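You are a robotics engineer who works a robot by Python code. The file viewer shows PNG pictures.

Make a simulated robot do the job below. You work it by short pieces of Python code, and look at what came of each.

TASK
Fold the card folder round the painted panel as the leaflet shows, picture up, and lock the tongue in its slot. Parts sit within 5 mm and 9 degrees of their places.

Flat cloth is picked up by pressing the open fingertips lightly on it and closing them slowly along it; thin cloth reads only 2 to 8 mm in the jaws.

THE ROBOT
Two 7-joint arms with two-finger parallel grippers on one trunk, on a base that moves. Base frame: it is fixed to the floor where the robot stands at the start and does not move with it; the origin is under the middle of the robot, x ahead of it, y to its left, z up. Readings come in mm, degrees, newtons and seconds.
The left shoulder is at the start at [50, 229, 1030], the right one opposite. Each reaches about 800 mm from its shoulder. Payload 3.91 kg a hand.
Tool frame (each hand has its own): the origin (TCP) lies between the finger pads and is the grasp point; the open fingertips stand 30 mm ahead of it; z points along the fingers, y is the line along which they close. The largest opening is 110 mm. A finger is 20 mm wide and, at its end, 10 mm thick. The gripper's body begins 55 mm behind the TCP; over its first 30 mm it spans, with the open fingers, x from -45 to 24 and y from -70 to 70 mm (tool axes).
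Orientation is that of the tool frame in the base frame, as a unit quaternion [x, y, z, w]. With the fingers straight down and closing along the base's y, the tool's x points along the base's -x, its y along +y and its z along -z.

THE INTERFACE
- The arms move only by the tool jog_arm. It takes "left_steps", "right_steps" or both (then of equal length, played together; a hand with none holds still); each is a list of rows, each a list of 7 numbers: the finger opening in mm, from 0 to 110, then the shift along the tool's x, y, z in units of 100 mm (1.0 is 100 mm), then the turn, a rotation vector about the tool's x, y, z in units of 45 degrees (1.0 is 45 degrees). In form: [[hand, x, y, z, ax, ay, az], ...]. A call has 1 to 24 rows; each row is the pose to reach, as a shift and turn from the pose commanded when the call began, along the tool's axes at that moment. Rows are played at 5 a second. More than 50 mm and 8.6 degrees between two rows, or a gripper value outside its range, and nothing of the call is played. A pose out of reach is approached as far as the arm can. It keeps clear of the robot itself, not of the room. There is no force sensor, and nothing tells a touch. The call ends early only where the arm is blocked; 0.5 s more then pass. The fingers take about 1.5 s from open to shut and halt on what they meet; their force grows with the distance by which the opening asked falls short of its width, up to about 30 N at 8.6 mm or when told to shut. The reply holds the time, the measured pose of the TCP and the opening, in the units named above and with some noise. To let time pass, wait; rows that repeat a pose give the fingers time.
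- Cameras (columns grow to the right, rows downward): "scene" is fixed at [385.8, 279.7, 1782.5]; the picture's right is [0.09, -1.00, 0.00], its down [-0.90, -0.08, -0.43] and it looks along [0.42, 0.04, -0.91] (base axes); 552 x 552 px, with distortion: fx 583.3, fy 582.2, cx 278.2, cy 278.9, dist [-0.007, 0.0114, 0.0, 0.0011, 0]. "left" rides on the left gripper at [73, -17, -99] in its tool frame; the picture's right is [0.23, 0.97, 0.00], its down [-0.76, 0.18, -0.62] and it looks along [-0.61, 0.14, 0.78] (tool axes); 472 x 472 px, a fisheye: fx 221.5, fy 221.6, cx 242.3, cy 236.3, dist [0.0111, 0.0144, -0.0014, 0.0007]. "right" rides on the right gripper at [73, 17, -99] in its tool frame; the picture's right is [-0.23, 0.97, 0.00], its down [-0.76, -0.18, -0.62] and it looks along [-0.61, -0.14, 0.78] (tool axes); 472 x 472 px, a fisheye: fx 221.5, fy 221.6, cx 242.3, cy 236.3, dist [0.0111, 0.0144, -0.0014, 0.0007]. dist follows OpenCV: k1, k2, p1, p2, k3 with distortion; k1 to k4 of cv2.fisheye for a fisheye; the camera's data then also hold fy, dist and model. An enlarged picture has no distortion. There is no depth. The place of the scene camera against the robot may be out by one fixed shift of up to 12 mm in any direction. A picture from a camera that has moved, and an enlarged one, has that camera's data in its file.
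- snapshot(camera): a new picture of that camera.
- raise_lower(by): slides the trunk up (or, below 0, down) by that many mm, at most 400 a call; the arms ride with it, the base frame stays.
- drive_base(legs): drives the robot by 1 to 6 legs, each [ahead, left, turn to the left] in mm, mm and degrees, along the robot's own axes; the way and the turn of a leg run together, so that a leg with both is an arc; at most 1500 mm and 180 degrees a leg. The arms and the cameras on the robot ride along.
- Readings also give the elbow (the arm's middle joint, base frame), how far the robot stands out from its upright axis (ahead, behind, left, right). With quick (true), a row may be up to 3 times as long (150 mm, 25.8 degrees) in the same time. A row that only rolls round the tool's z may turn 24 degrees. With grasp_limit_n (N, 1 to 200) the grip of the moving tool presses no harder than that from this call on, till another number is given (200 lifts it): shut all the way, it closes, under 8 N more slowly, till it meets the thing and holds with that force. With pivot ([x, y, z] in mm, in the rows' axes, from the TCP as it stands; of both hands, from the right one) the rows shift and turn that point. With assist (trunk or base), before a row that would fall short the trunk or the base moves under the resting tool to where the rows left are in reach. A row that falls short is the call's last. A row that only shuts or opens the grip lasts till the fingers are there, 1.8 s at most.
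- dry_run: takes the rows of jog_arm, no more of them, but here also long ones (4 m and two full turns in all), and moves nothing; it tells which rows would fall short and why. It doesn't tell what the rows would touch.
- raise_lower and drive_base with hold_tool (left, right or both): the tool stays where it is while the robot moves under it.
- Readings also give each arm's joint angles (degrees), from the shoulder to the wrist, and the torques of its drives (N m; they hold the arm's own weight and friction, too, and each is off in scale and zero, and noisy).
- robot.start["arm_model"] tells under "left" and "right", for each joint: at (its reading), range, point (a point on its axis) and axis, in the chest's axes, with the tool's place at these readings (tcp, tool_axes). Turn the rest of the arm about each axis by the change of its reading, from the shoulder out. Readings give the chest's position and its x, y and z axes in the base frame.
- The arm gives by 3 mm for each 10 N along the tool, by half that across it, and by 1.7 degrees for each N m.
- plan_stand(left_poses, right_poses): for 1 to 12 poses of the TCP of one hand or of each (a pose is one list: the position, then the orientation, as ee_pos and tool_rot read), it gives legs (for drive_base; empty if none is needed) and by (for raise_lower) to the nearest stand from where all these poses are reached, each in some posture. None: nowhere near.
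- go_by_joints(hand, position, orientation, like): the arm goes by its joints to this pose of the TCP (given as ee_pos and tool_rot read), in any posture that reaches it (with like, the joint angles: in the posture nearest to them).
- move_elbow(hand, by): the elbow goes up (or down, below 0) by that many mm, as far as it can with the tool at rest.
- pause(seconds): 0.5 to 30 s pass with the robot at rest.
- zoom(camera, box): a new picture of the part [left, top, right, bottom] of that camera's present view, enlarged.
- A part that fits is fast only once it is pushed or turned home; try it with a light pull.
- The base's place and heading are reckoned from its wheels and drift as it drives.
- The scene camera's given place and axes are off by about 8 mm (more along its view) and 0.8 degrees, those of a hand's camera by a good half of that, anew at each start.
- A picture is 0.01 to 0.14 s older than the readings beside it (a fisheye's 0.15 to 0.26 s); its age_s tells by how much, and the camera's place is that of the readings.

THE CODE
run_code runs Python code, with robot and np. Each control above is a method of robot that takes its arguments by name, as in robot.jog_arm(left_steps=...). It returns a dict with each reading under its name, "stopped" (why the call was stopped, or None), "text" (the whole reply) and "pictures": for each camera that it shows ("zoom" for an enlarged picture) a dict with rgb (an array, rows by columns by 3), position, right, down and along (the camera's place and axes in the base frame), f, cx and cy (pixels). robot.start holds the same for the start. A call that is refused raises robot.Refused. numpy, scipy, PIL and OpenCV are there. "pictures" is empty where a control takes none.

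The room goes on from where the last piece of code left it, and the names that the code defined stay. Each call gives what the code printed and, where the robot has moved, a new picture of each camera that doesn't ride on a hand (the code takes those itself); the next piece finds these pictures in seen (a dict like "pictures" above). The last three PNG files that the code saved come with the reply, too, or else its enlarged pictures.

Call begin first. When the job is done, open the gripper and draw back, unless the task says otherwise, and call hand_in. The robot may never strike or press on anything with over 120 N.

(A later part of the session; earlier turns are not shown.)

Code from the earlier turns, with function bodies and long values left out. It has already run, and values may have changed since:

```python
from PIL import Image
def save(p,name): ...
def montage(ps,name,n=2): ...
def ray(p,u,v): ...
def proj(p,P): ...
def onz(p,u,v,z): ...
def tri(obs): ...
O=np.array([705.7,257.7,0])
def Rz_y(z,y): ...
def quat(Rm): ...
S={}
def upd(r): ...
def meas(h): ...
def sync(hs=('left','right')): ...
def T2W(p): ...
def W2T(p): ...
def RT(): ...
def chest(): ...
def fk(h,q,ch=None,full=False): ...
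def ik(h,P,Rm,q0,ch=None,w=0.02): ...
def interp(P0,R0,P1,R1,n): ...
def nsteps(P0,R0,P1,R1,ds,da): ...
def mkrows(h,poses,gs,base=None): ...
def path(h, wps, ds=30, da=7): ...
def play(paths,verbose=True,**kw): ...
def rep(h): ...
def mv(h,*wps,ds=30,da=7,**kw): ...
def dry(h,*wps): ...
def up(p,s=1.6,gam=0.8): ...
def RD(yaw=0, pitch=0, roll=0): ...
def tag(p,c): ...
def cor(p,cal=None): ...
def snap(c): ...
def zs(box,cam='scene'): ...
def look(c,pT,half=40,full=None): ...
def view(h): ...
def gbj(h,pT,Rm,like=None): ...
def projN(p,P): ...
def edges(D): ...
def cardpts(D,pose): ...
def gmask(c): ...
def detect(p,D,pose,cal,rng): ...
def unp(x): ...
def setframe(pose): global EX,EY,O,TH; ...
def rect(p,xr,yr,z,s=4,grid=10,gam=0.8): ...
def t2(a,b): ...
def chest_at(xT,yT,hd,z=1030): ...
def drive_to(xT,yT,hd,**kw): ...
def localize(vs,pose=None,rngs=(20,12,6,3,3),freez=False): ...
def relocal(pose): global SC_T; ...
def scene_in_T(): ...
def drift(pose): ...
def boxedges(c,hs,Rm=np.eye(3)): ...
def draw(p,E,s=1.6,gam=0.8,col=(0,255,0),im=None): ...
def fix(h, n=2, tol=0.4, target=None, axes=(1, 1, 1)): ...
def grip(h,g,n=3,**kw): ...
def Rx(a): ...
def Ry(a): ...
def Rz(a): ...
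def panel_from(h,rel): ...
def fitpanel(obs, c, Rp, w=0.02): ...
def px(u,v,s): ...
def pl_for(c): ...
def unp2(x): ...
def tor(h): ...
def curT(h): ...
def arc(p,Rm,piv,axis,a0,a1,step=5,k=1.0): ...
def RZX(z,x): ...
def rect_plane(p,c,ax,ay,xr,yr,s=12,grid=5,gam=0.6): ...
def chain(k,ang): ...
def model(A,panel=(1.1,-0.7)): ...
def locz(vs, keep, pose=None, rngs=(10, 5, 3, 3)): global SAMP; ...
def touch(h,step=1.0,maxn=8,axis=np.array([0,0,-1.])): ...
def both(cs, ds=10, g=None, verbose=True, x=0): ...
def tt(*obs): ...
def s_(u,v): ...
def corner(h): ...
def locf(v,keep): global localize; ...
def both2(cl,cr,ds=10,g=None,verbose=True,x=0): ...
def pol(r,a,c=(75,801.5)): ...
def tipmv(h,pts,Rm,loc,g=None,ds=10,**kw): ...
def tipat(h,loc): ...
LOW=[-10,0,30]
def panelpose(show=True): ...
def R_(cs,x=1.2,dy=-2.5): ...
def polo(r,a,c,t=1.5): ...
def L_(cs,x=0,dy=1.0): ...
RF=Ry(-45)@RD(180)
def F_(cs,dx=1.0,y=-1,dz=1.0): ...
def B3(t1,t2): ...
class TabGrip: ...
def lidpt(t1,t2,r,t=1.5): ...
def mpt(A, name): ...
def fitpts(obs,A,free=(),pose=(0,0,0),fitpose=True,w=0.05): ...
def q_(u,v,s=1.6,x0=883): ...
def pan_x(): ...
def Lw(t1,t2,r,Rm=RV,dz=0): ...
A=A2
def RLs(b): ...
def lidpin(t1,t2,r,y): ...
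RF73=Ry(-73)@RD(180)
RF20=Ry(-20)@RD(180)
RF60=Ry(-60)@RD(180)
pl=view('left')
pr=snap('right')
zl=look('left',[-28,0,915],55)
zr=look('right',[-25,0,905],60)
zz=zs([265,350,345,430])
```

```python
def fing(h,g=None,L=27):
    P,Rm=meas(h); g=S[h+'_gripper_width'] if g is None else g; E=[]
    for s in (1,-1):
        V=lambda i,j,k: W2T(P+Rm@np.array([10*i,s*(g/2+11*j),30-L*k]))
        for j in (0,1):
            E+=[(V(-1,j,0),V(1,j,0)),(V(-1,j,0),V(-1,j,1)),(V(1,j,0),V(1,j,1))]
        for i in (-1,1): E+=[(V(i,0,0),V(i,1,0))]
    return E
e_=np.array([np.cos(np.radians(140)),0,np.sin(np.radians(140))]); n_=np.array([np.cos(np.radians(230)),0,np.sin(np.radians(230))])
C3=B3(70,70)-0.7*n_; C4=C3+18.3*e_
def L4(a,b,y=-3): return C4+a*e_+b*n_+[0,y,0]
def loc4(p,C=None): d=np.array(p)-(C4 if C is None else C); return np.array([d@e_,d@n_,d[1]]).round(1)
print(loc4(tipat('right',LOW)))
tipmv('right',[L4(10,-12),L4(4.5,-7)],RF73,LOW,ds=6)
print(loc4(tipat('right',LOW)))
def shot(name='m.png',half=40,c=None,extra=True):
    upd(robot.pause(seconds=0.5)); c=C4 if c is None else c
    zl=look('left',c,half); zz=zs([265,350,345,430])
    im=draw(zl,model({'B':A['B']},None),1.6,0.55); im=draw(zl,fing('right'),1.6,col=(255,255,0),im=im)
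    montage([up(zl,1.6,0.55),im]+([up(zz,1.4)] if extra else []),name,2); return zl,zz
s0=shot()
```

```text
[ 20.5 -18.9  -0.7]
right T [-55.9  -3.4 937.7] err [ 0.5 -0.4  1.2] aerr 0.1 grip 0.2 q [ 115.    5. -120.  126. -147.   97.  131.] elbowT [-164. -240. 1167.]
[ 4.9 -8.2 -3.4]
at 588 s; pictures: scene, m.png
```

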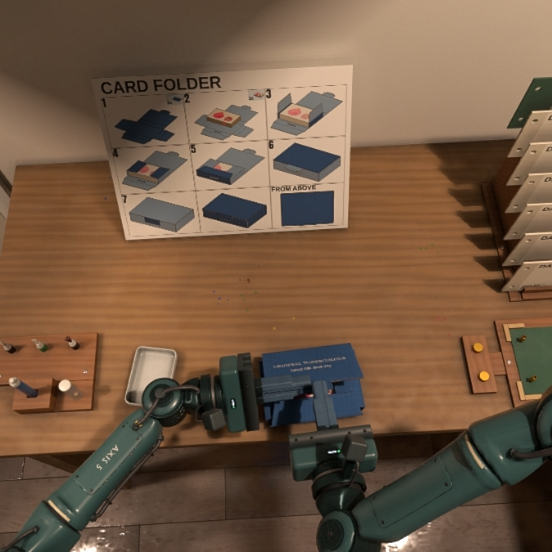

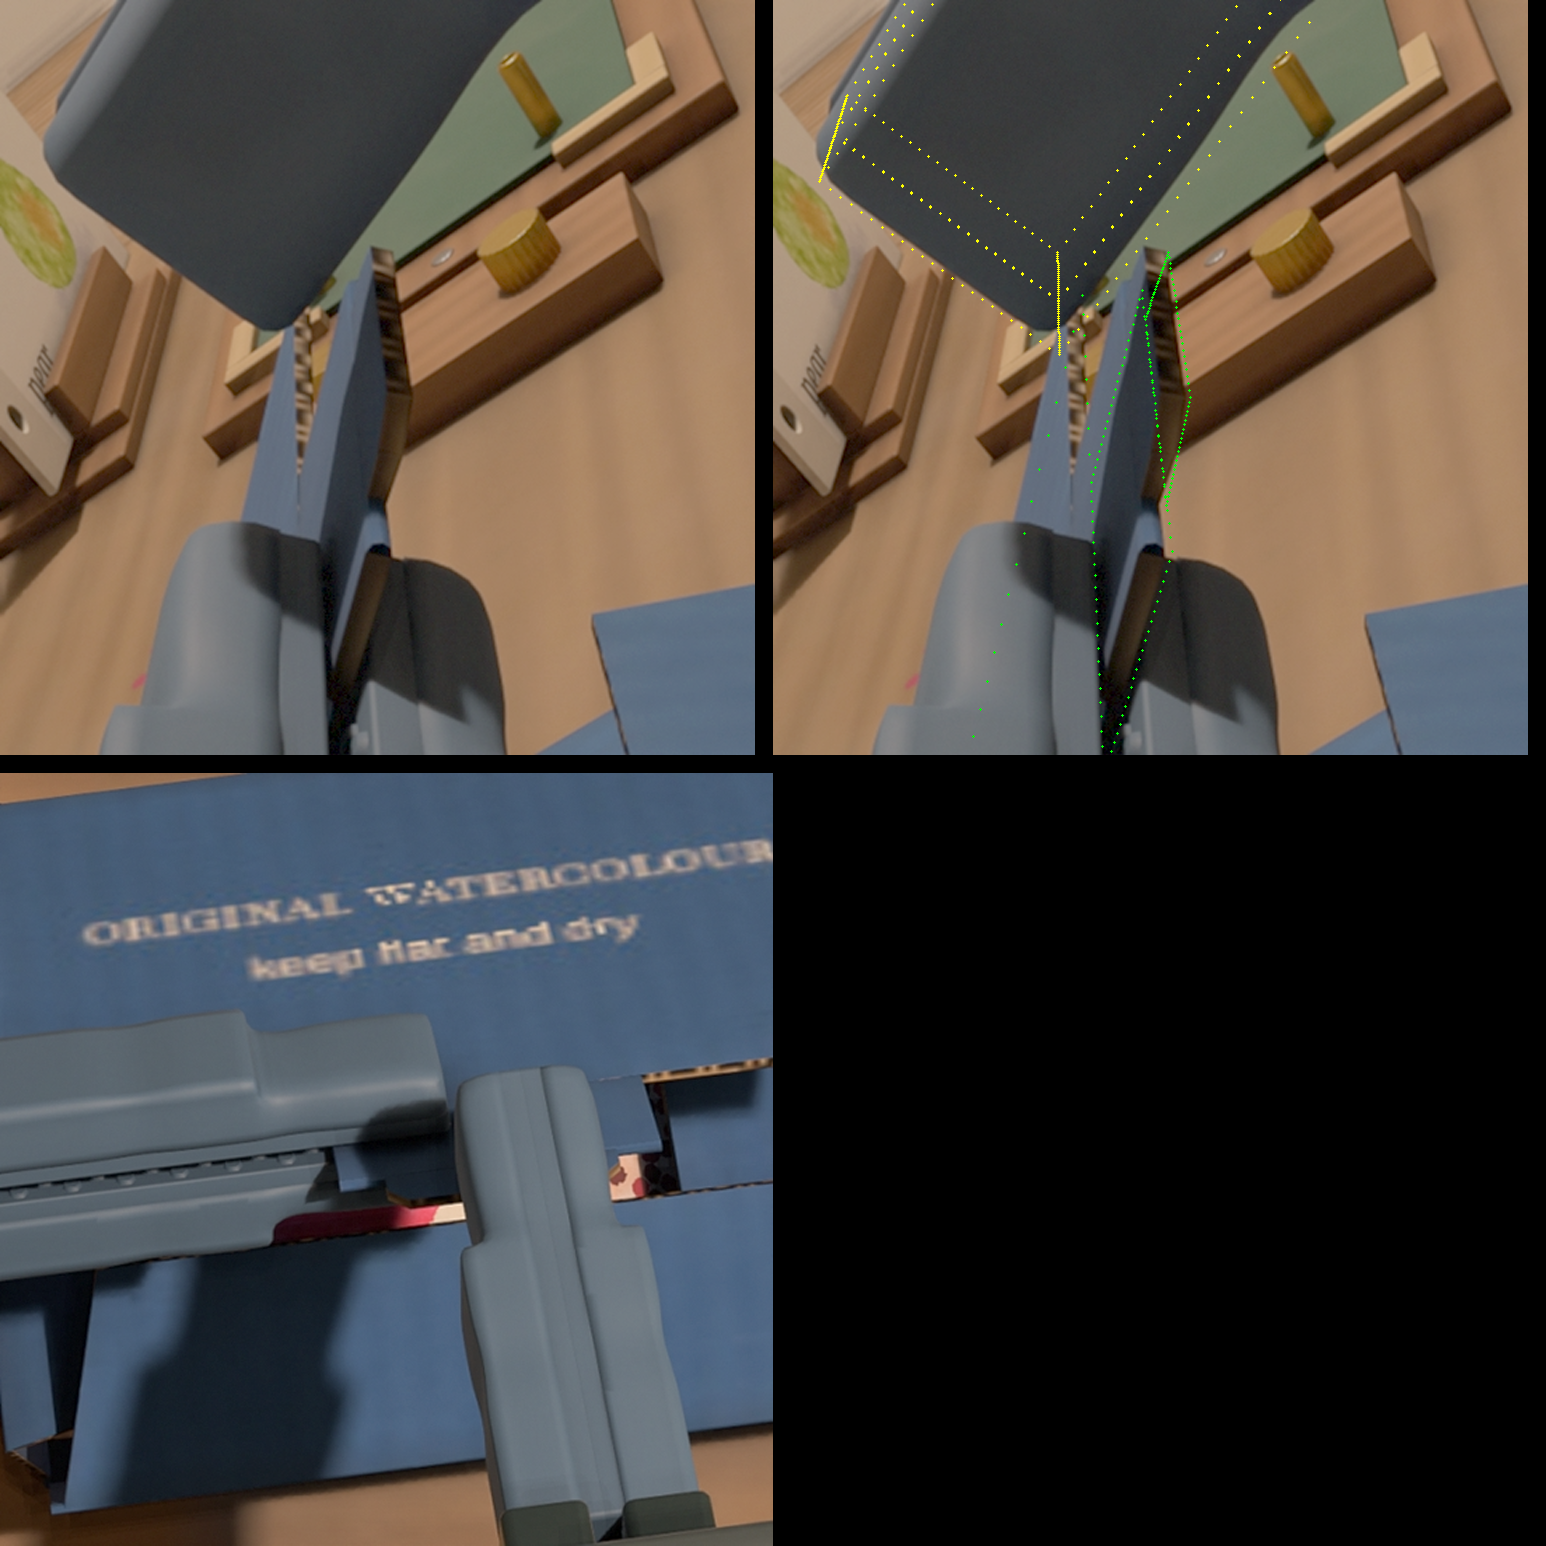

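```python
tipmv('right',[L4(3,-5,-1),L4(2.8,0,-1),L4(2.5,4,-1)],RF73,LOW,ds=2)
print(loc4(tipat('right',LOW)))
s1=shot('m1.png',extra=False)
tipmv('right',[L4(2,10,-1)],RF73,LOW,ds=2)
print(loc4(tipat('right',LOW)))
s2=shot('m2.png',extra=False)
```

```text
right T [-61.5  -1.2 929.8] err [ 0.3 -0.2  3.1] aerr 0.4 grip 0.2 q [ 113.    4. -120.  126. -148.   98.  132.] elbowT [-161. -229. 1159.]
[ 4.2  1.3 -1.1]
right T [-65.9  -0.5 922.2] err [-0.5  0.5  0.4] aerr 0.2 grip 0.2 q [ 113.    3. -121.  126. -148.   99.  133.] elbowT [-160. -228. 1158.]
[ 2.7 10.  -0.4]
at 592 s; pictures: scene, m1.png, m2.png
```

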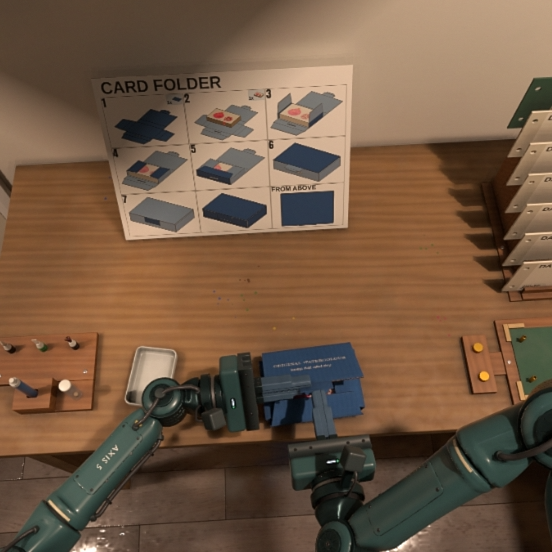

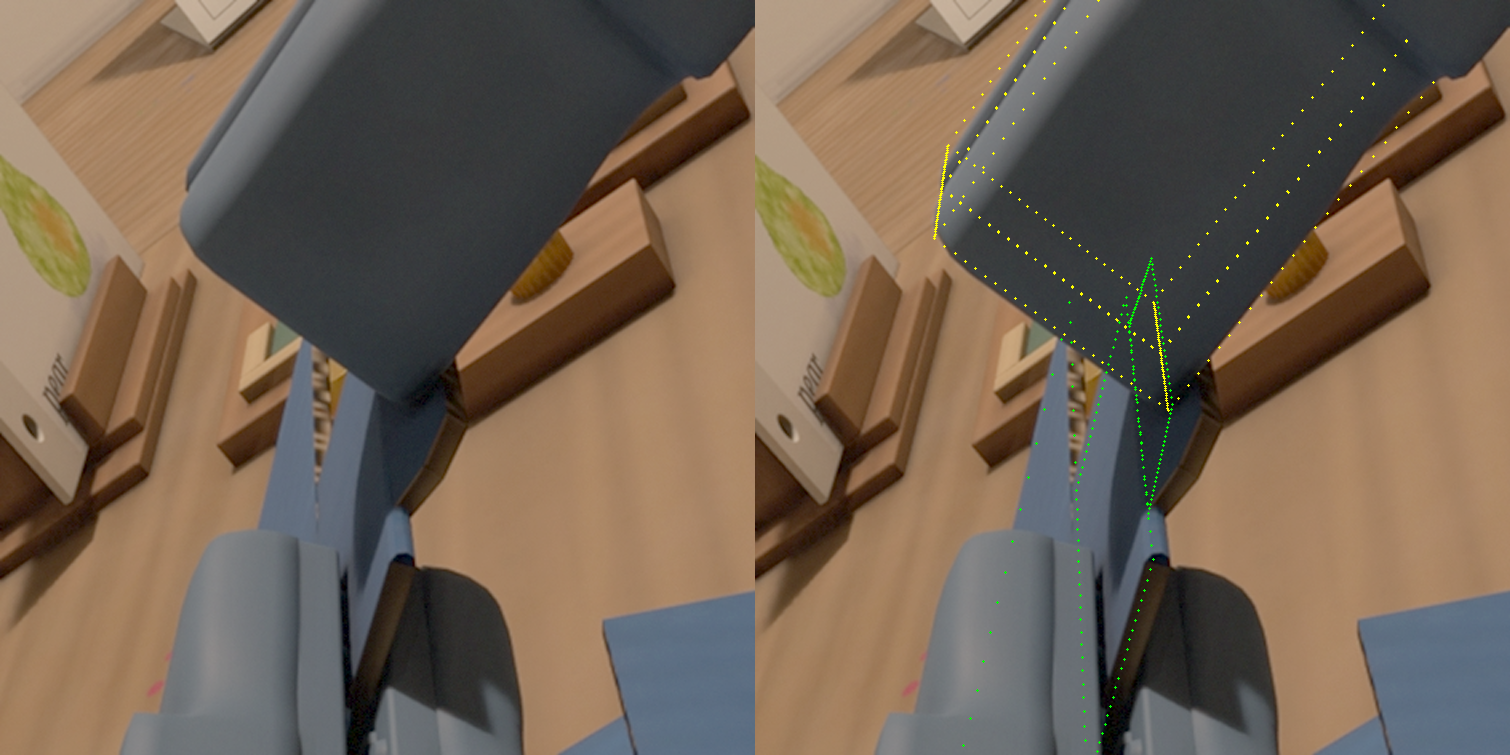

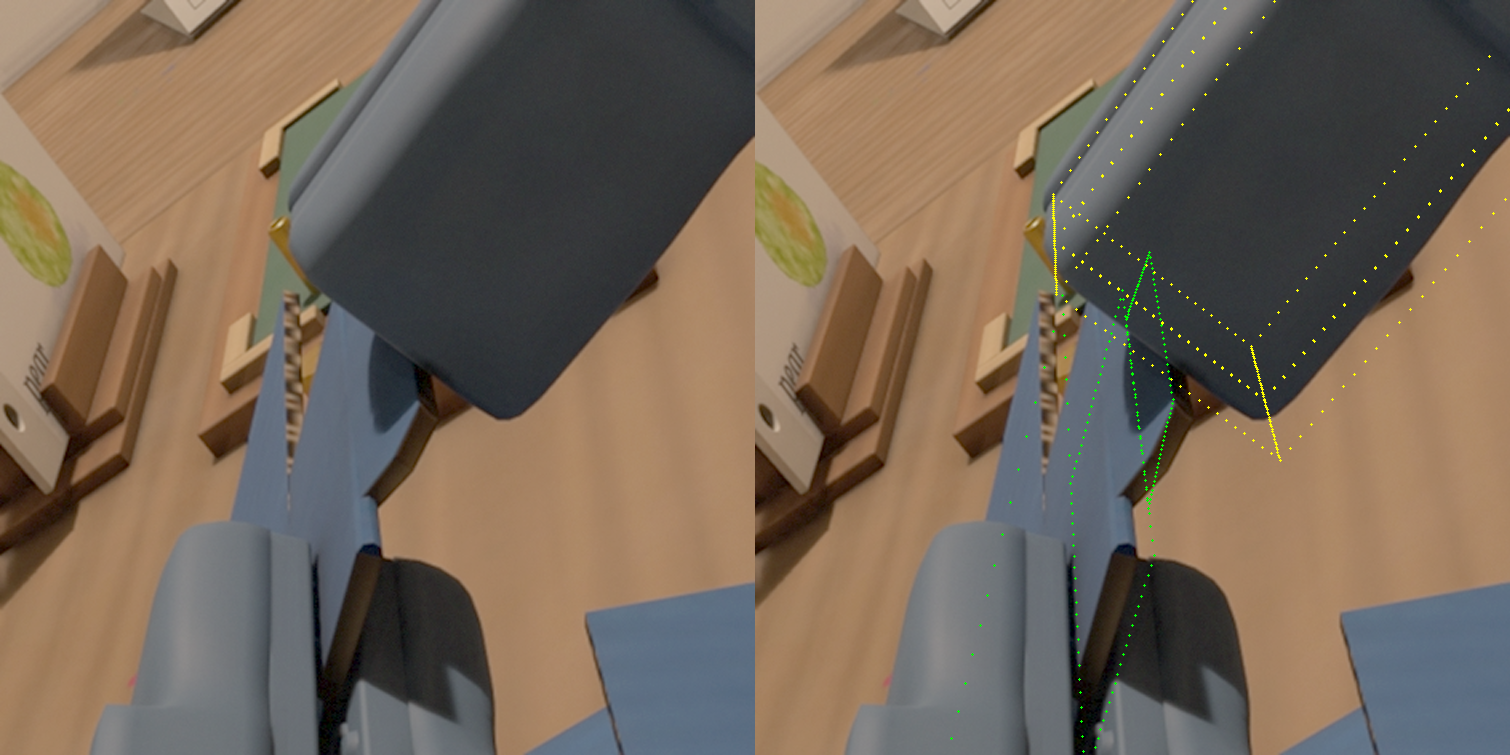

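```python
tipmv('right',[L4(7,10,-1),L4(8,-4,-1),L4(0.5,-5,-1)],RF73,LOW,ds=4)
print(loc4(tipat('right',LOW)))
s1=shot('m1.png',extra=False)
tipmv('right',[L4(0.3,1,-1)],RF73,LOW,ds=2)
print(loc4(tipat('right',LOW)))
s2=shot('m2.png',extra=False)
```

```text
right T [-54.2  -0.7 934.6] err [0.4 0.3 2.2] aerr 0.1 grip 0.2 q [ 114.    4. -120.  125. -147.   97.  131.] elbowT [-162. -235. 1163.]
[ 1.7 -6.9 -0.6]
right T [-58.6  -0.8 929.3] err [-0.3  0.2  1.7] aerr 0.3 grip 0.2 q [ 114.    4. -120.  125. -148.   98.  132.] elbowT [-162. -231. 1158.]
[ 1.6 -0.2 -0.8]
at 597 s; pictures: scene, m1.png, m2.png
```

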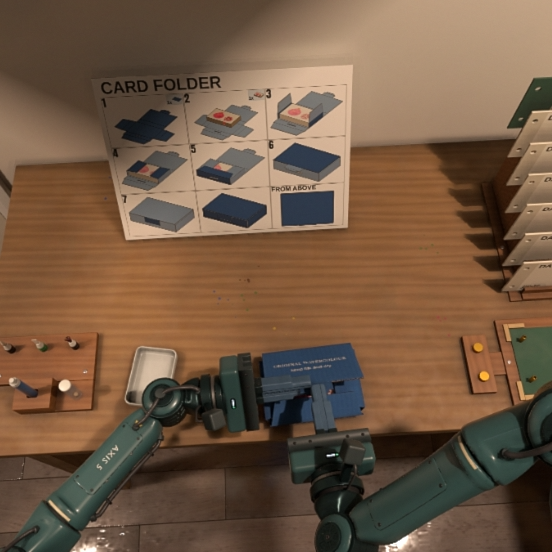

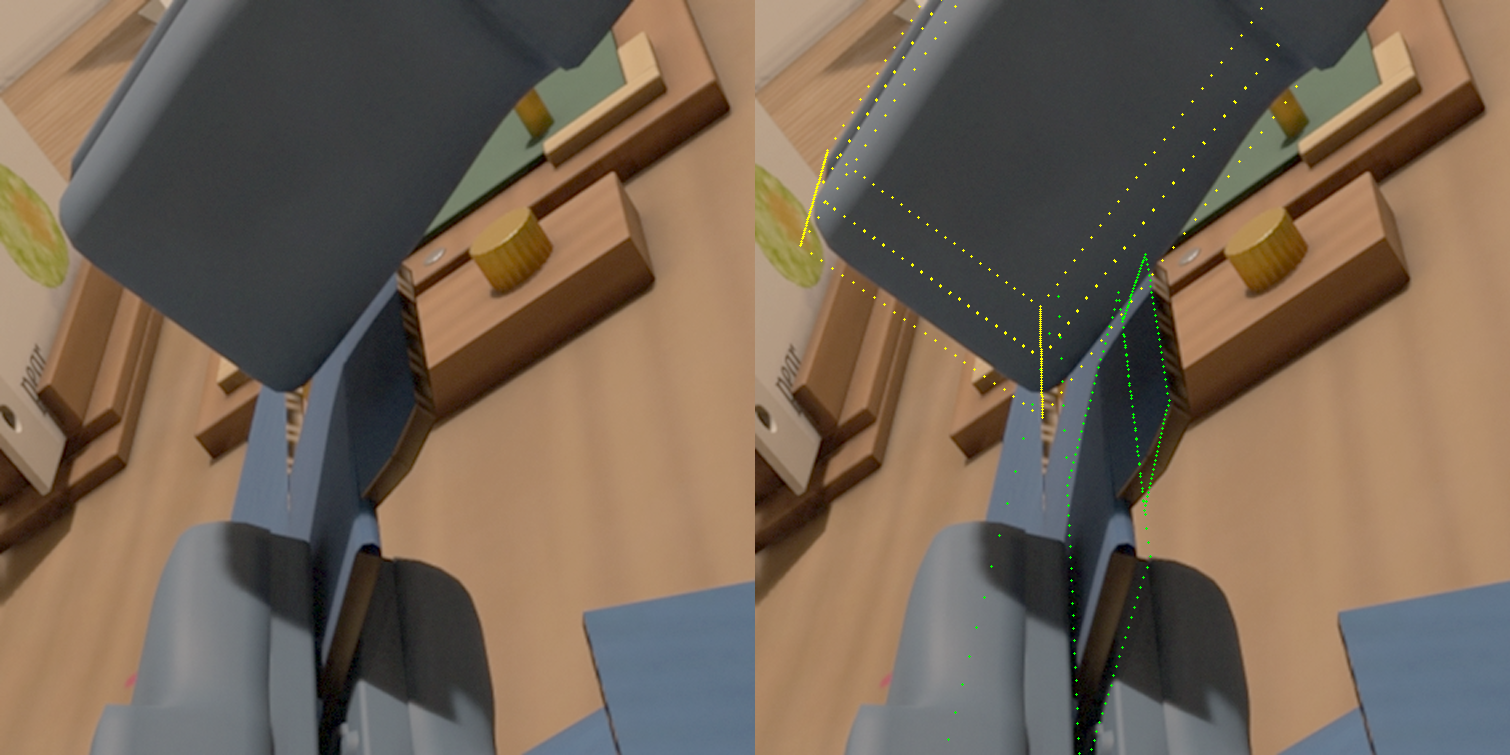

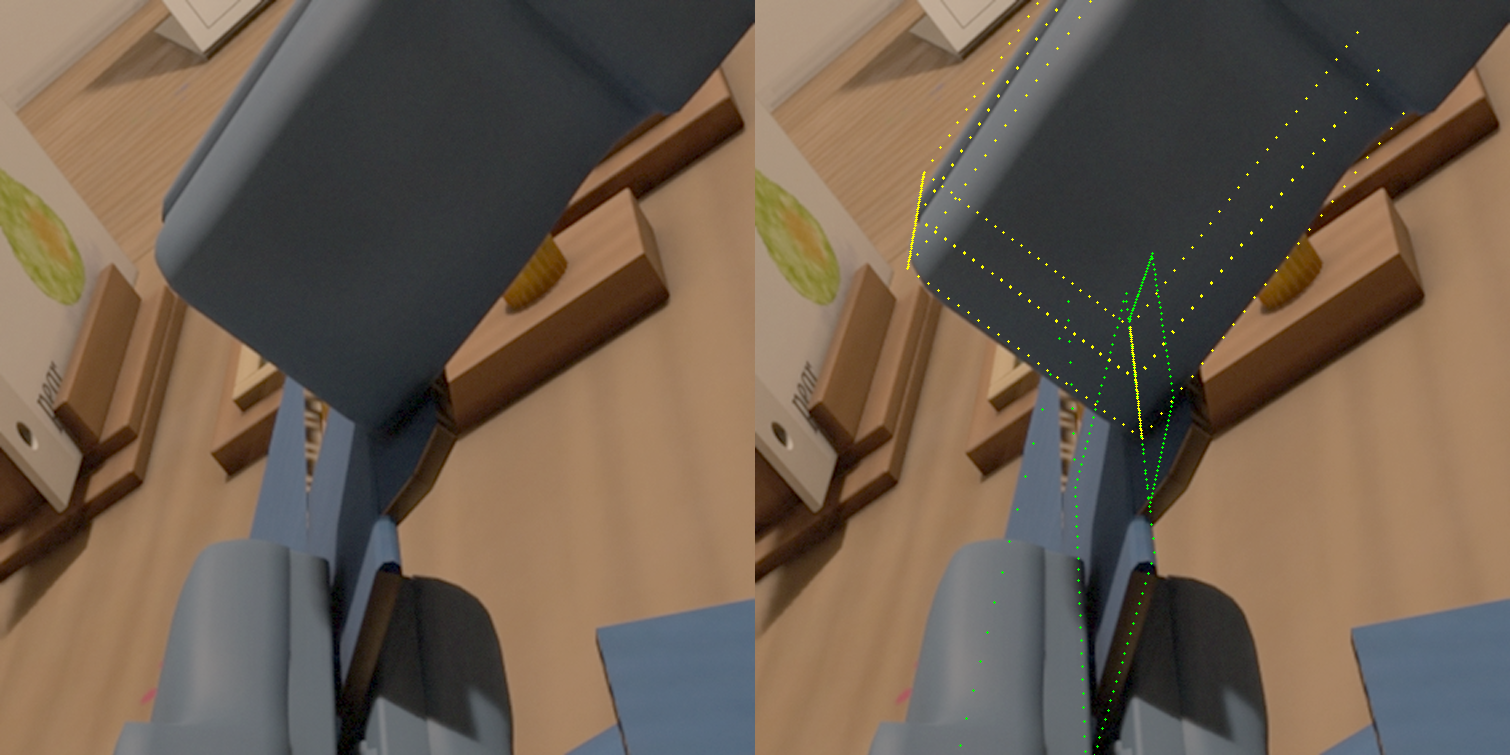

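```python
rep('left')
tipmv('right',[L4(0.8,5,-1)],RF73,LOW,ds=2)
print(loc4(tipat('right',LOW)),tor('right'))
s1=shot('m1.png',extra=False); rep('left')
tipmv('right',[L4(0,8,-1)],RF73,LOW,ds=2)
print(loc4(tipat('right',LOW)),tor('right'))
s2=shot('m2.png',extra=False); rep('left')
```

```text
left T [-15.9  36.7 897.2] err [ 2.7  0.7 -1.8] aerr 0.4 grip 1.6 q [  58.   43.  -71.   91.  -20.   45. -144.] elbowT [-238.  426.  923.]
right T [-61.3  -1.1 929. ] err [-0.1 -0.1  4.1] aerr 0.3 grip 0.2 q [ 113.    3. -120.  126. -148.   99.  132.] elbowT [-158. -232. 1159.]
[ 3.5  1.8 -1. ] [ 9.1  2.1  2.8 -0.   0.1  0.   0.1]
left T [-15.6  36.6 897.1] err [ 3.   0.6 -1.9] aerr 0.3 grip 1.6 q [  58.   43.  -71.   91.  -20.   45. -144.] elbowT [-242.  425.  926.]
right T [-62.7  -1.2 923.1] err [-0.2 -0.2  1. ] aerr 0.1 grip 0.2 q [ 113.    3. -121.  126. -148.   99.  133.] elbowT [-161. -232. 1156.]
[ 0.8  7.3 -1.2] [10.2  2.6  3.2 -0.9 -0.2  0.3  0.1]
left T [-16.1  35.2 899. ] err [ 2.5 -0.8  0. ] aerr 0.2 grip 1.6 q [  58.   43.  -71.   91.  -20.   44. -144.] elbowT [-239.  426.  920.]
at 599 s; pictures: scene, m1.png, m2.png
```

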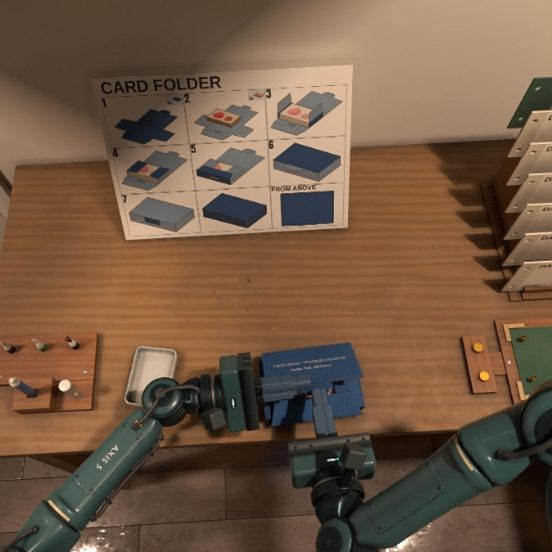

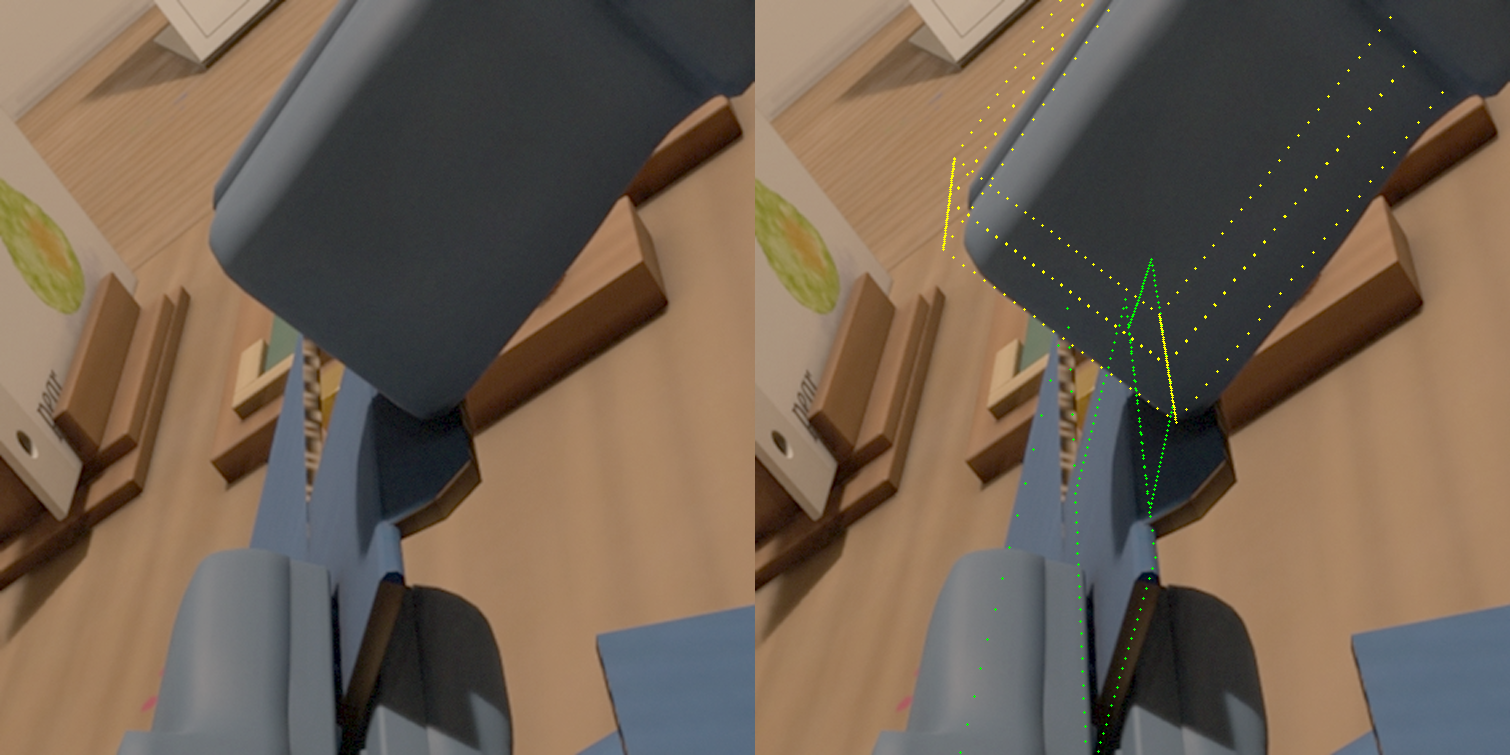

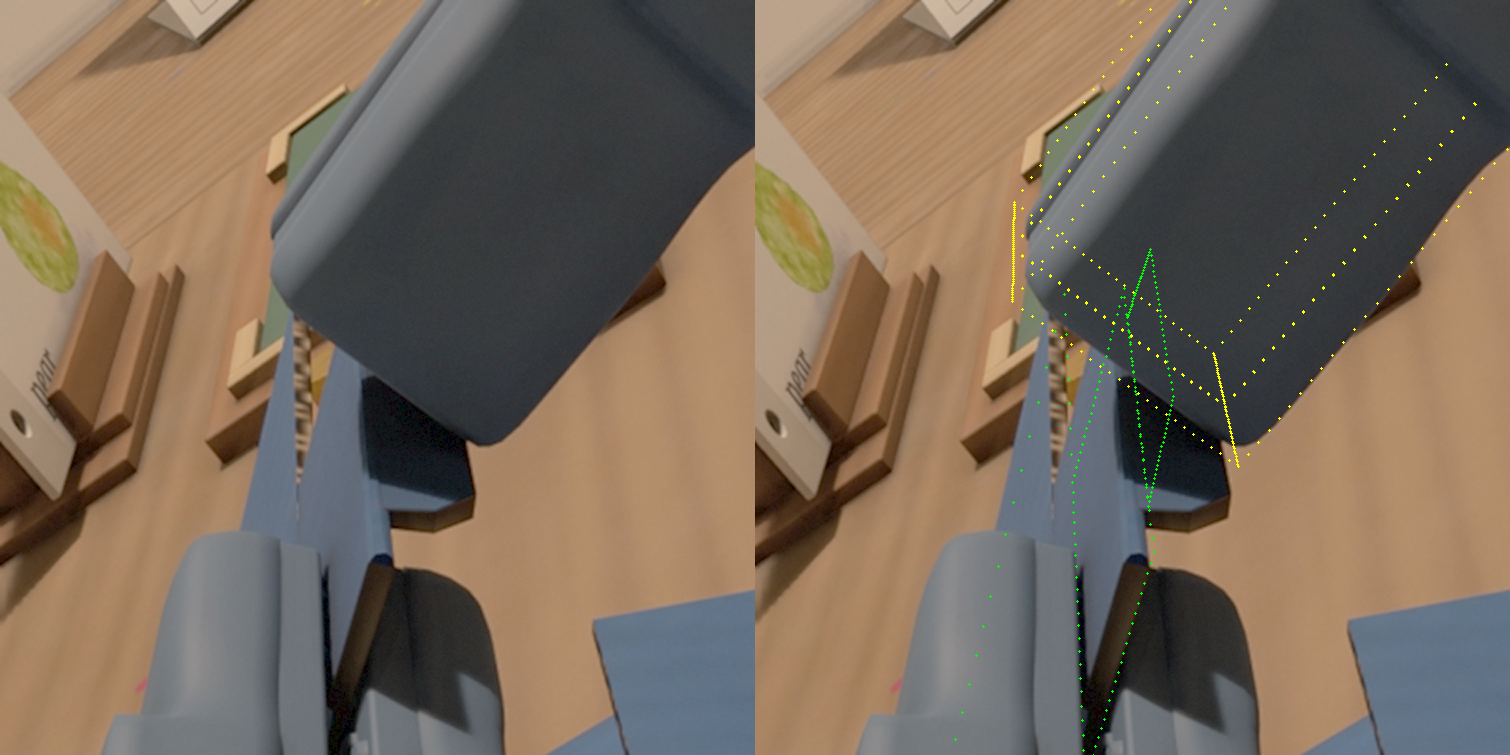

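```python
def ony(p,u,v,y,s=1.6):
    u,v=px(u,v,s); o,d=ray(p,u,v); return o+d*(y-o[1])/d[1]
for z,pts in ((s0[0],[(391,556,25),(385,503,18),(411,398,15)]),(s2[0],[(393,568,25),(391,528,18),(473,515,15),(474,496,15)])):
    print([loc4(ony(z,*q)).tolist() for q in pts])
tipmv('right',[L4(-2,9,-1)],RF73,LOW,ds=1.2)
print(loc4(tipat('right',LOW)),tor('right'))
s3=shot('m1.png',extra=False); rep('left')
```

```text
[[-656.9, -392.7, 25.0], [-648.4, -397.3, 18.0], [-623.0, -398.4, 15.0]]
[[-659.4, -391.8, 25.0], [-653.9, -394.6, 18.0], [-646.6, -377.5, 15.0], [-641.8, -378.7, 15.0]]
right T [-62.5  -0.6 920.8] err [-0.9  0.4  0.8] aerr 0.1 grip 0.2 q [ 112.    3. -121.  126. -148.   99.  133.] elbowT [-159. -229. 1154.]
[-0.8  9.  -0.5] [10.3  2.4  3.5 -1.2 -0.5  0.2  0.1]
left T [-16.1  35.5 898.6] err [ 2.4 -0.5 -0.4] aerr 0.4 grip 1.6 q [  58.   43.  -71.   91.  -20.   45. -144.] elbowT [-238.  428.  923.]
at 600 s; pictures: scene, m1.png
```

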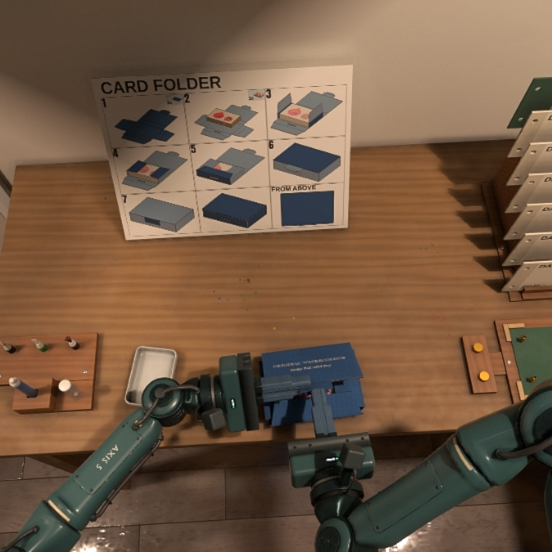

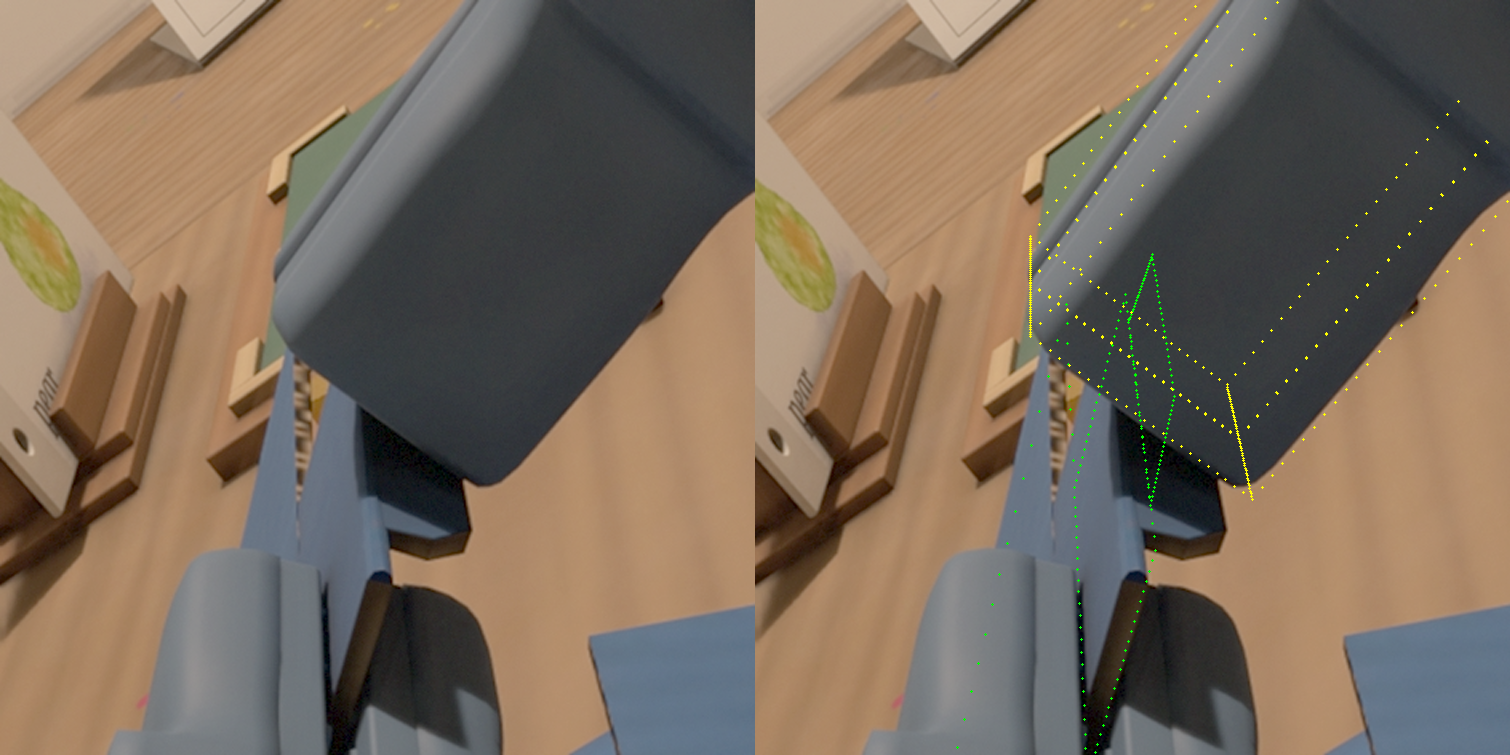

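```python
def ony(p,u,v,y,s=1.6):
    u,v=px(u,v,s); o,d=ray(cor(p),u,v); o2=RT().T@(o-O); d2=RT().T@d; return o2+d2*(y-o2[1])/d2[1]
print(W2T(T2W([1,2,803])), RT().T@(T2W([1,2,803])-O))
for z,pts in ((s0[0],[(391,556,25),(385,503,18),(411,398,15)]),(s2[0],[(393,568,25),(391,528,18),(432,531,18),(473,515,15),(474,496,15)]),(s3[0],[(391,584,25),(391,548,18),(428,558,18),(466,550,15),(470,531,15)])):
    print([loc4(ony(z,*q)).tolist() for q in pts])
Image.fromarray(up(s3[0]['rgb'][250:400,180:330],6,0.5)).save('m1.png')
```

```text
[  1.   2. 803.] [  1.   2. 803.]
[[-0.5, 0.3, 25.0], [0.0, 0.1, 18.0], [6.5, 0.3, 15.0]]
[[-1.2, 0.6, 25.0], [-1.6, 1.0, 18.0], [-1.2, 3.8, 18.0], [-0.7, 6.9, 15.0], [0.7, 6.5, 15.0]]
[[-2.5, 0.7, 25.0], [-3.2, 1.3, 18.0], [-3.3, 4.0, 18.0], [-3.4, 7.1, 15.0], [-2.0, 6.9, 15.0]]
at 600 s; pictures: m1.png
```

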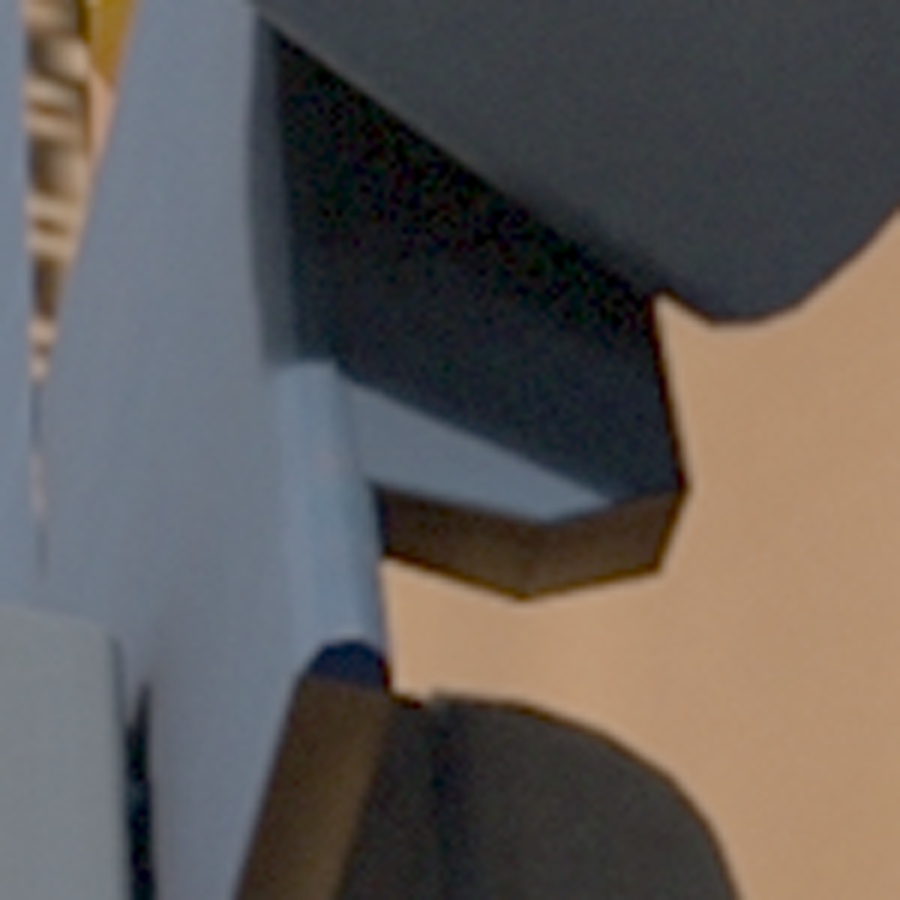

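```python
tipmv('right',[L4(-4.7,9.3,-1)],RF73,LOW,ds=1.0)
print(loc4(tipat('right',LOW)),tor('right'))
s4=shot('m1.png',extra=False); rep('left')
Image.fromarray(up(s4[0]['rgb'][270:420,180:330],6,0.5)).save('m2.png')
```

```text
right T [-59.9  -0.1 920.1] err [-0.1  0.9  2. ] aerr 0.2 grip 0.2 q [ 112.    3. -121.  125. -149.   98.  133.] elbowT [-159. -231. 1152.]
[-3.3  7.8 -0.2] [10.2  2.8  2.8 -1.4 -0.4  0.4  0.1]
left T [-16.   35.4 898.6] err [ 2.5 -0.6 -0.4] aerr 0.2 grip 1.6 q [  58.   43.  -71.   91.  -20.   44. -144.] elbowT [-241.  426.  924.]
at 602 s; pictures: scene, m1.png, m2.png
```

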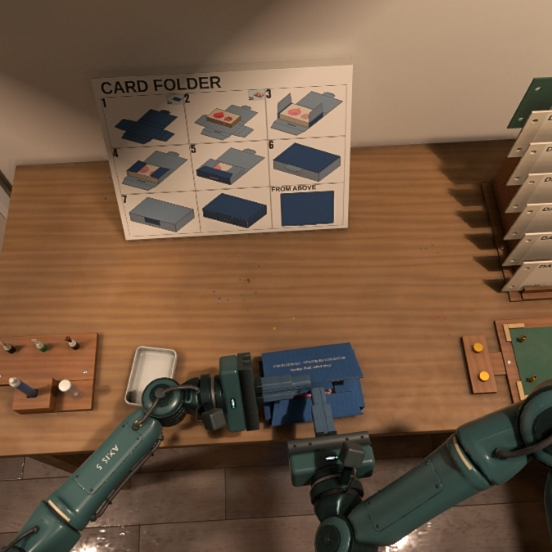

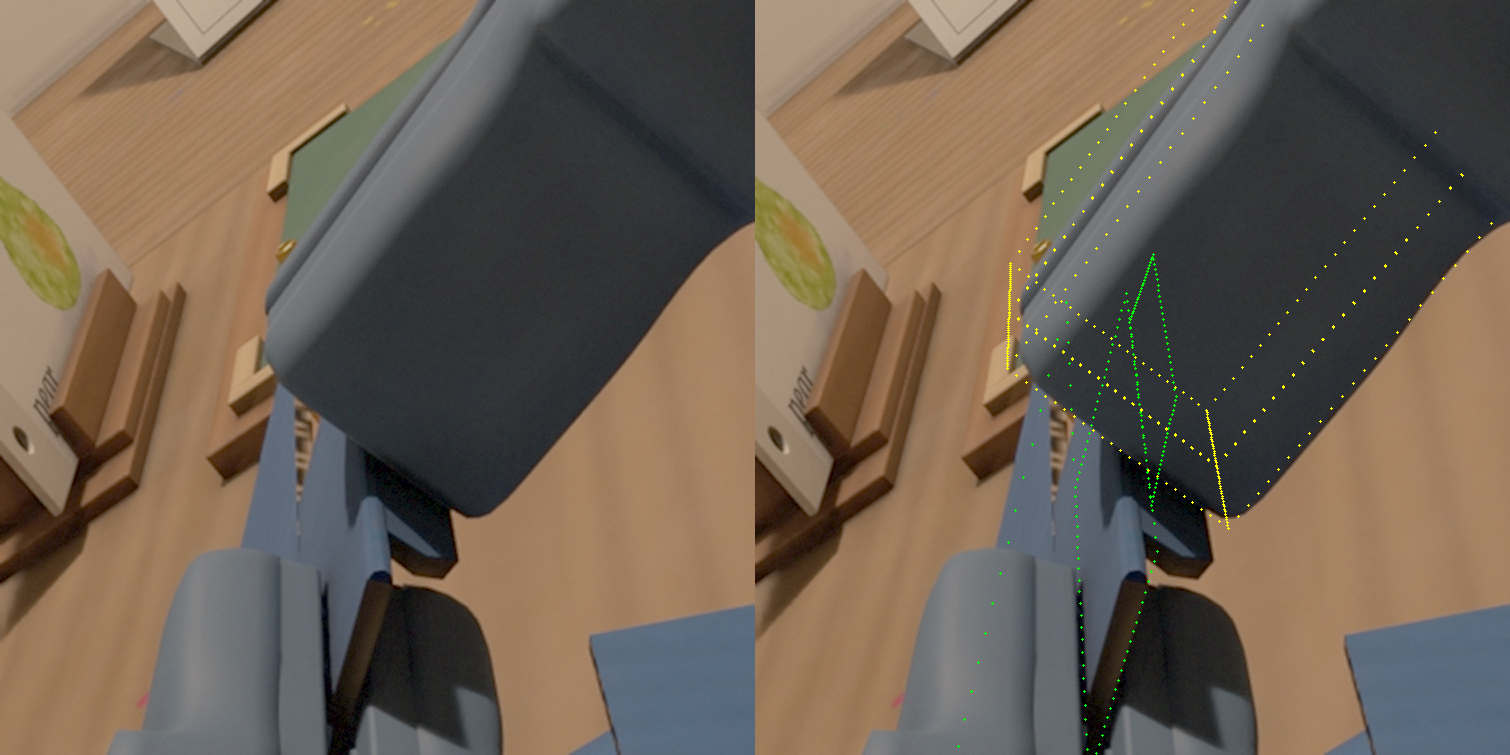

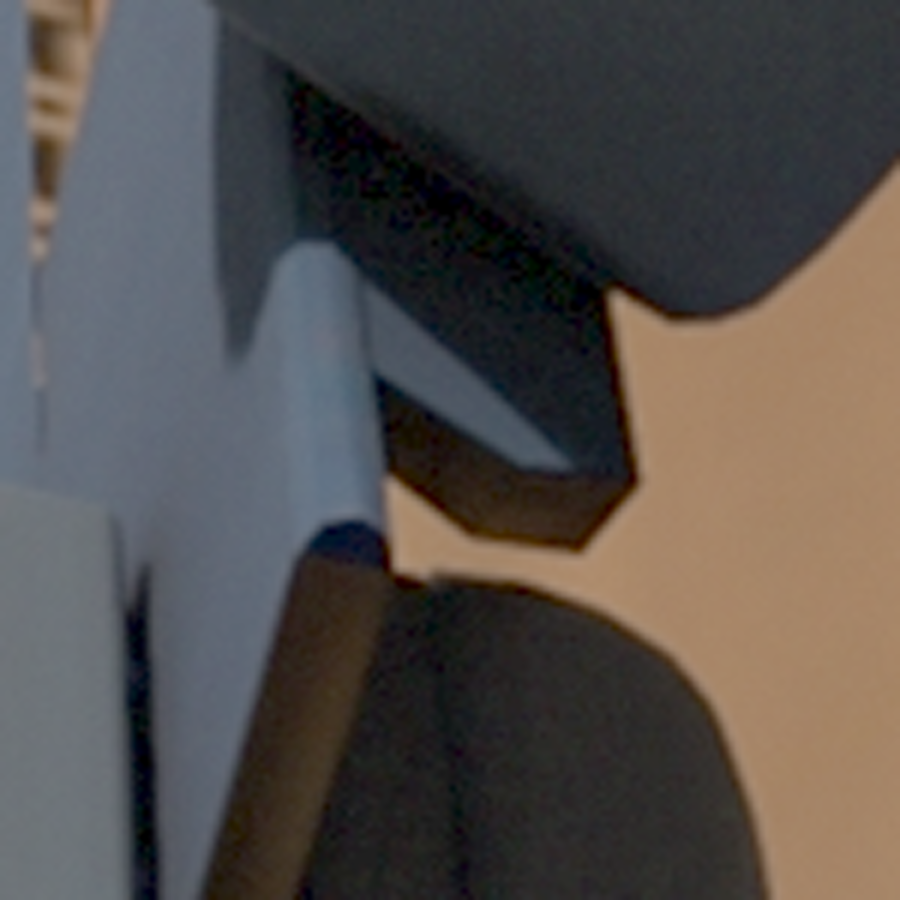

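```python
print([loc4(ony(s4[0],*q)).tolist() for q in [(391,584,25),(391,560,18),(414,574,18),(442,578,15),(457,560,15)]])
tipmv('right',[L4(12,12,-1)],RF73,LOW,ds=3)
upd(robot.pause(seconds=2))
s5=shot('m1.png',extra=False); rep('left')
Image.fromarray(up(s5[0]['rgb'][270:420,180:330],6,0.5)).save('m2.png')
```

```text
[[-2.5, 0.6, 25.0], [-4.0, 1.4, 18.0], [-4.7, 3.3, 18.0], [-5.9, 5.9, 15.0], [-4.3, 6.6, 15.0]]
right T [-74.7  -0.9 926.4] err [-0.5  0.1 -0.3] aerr 0.2 grip 0.2 q [ 114.    2. -120.  128. -146.  101.  134.] elbowT [-163. -225. 1157.]
left T [-16.5  35.1 899. ] err [ 2.  -0.9  0. ] aerr 0.3 grip 1.6 q [  58.   43.  -71.   91.  -20.   45. -144.] elbowT [-239.  423.  926.]
at 606 s; pictures: scene, m1.png, m2.png
```

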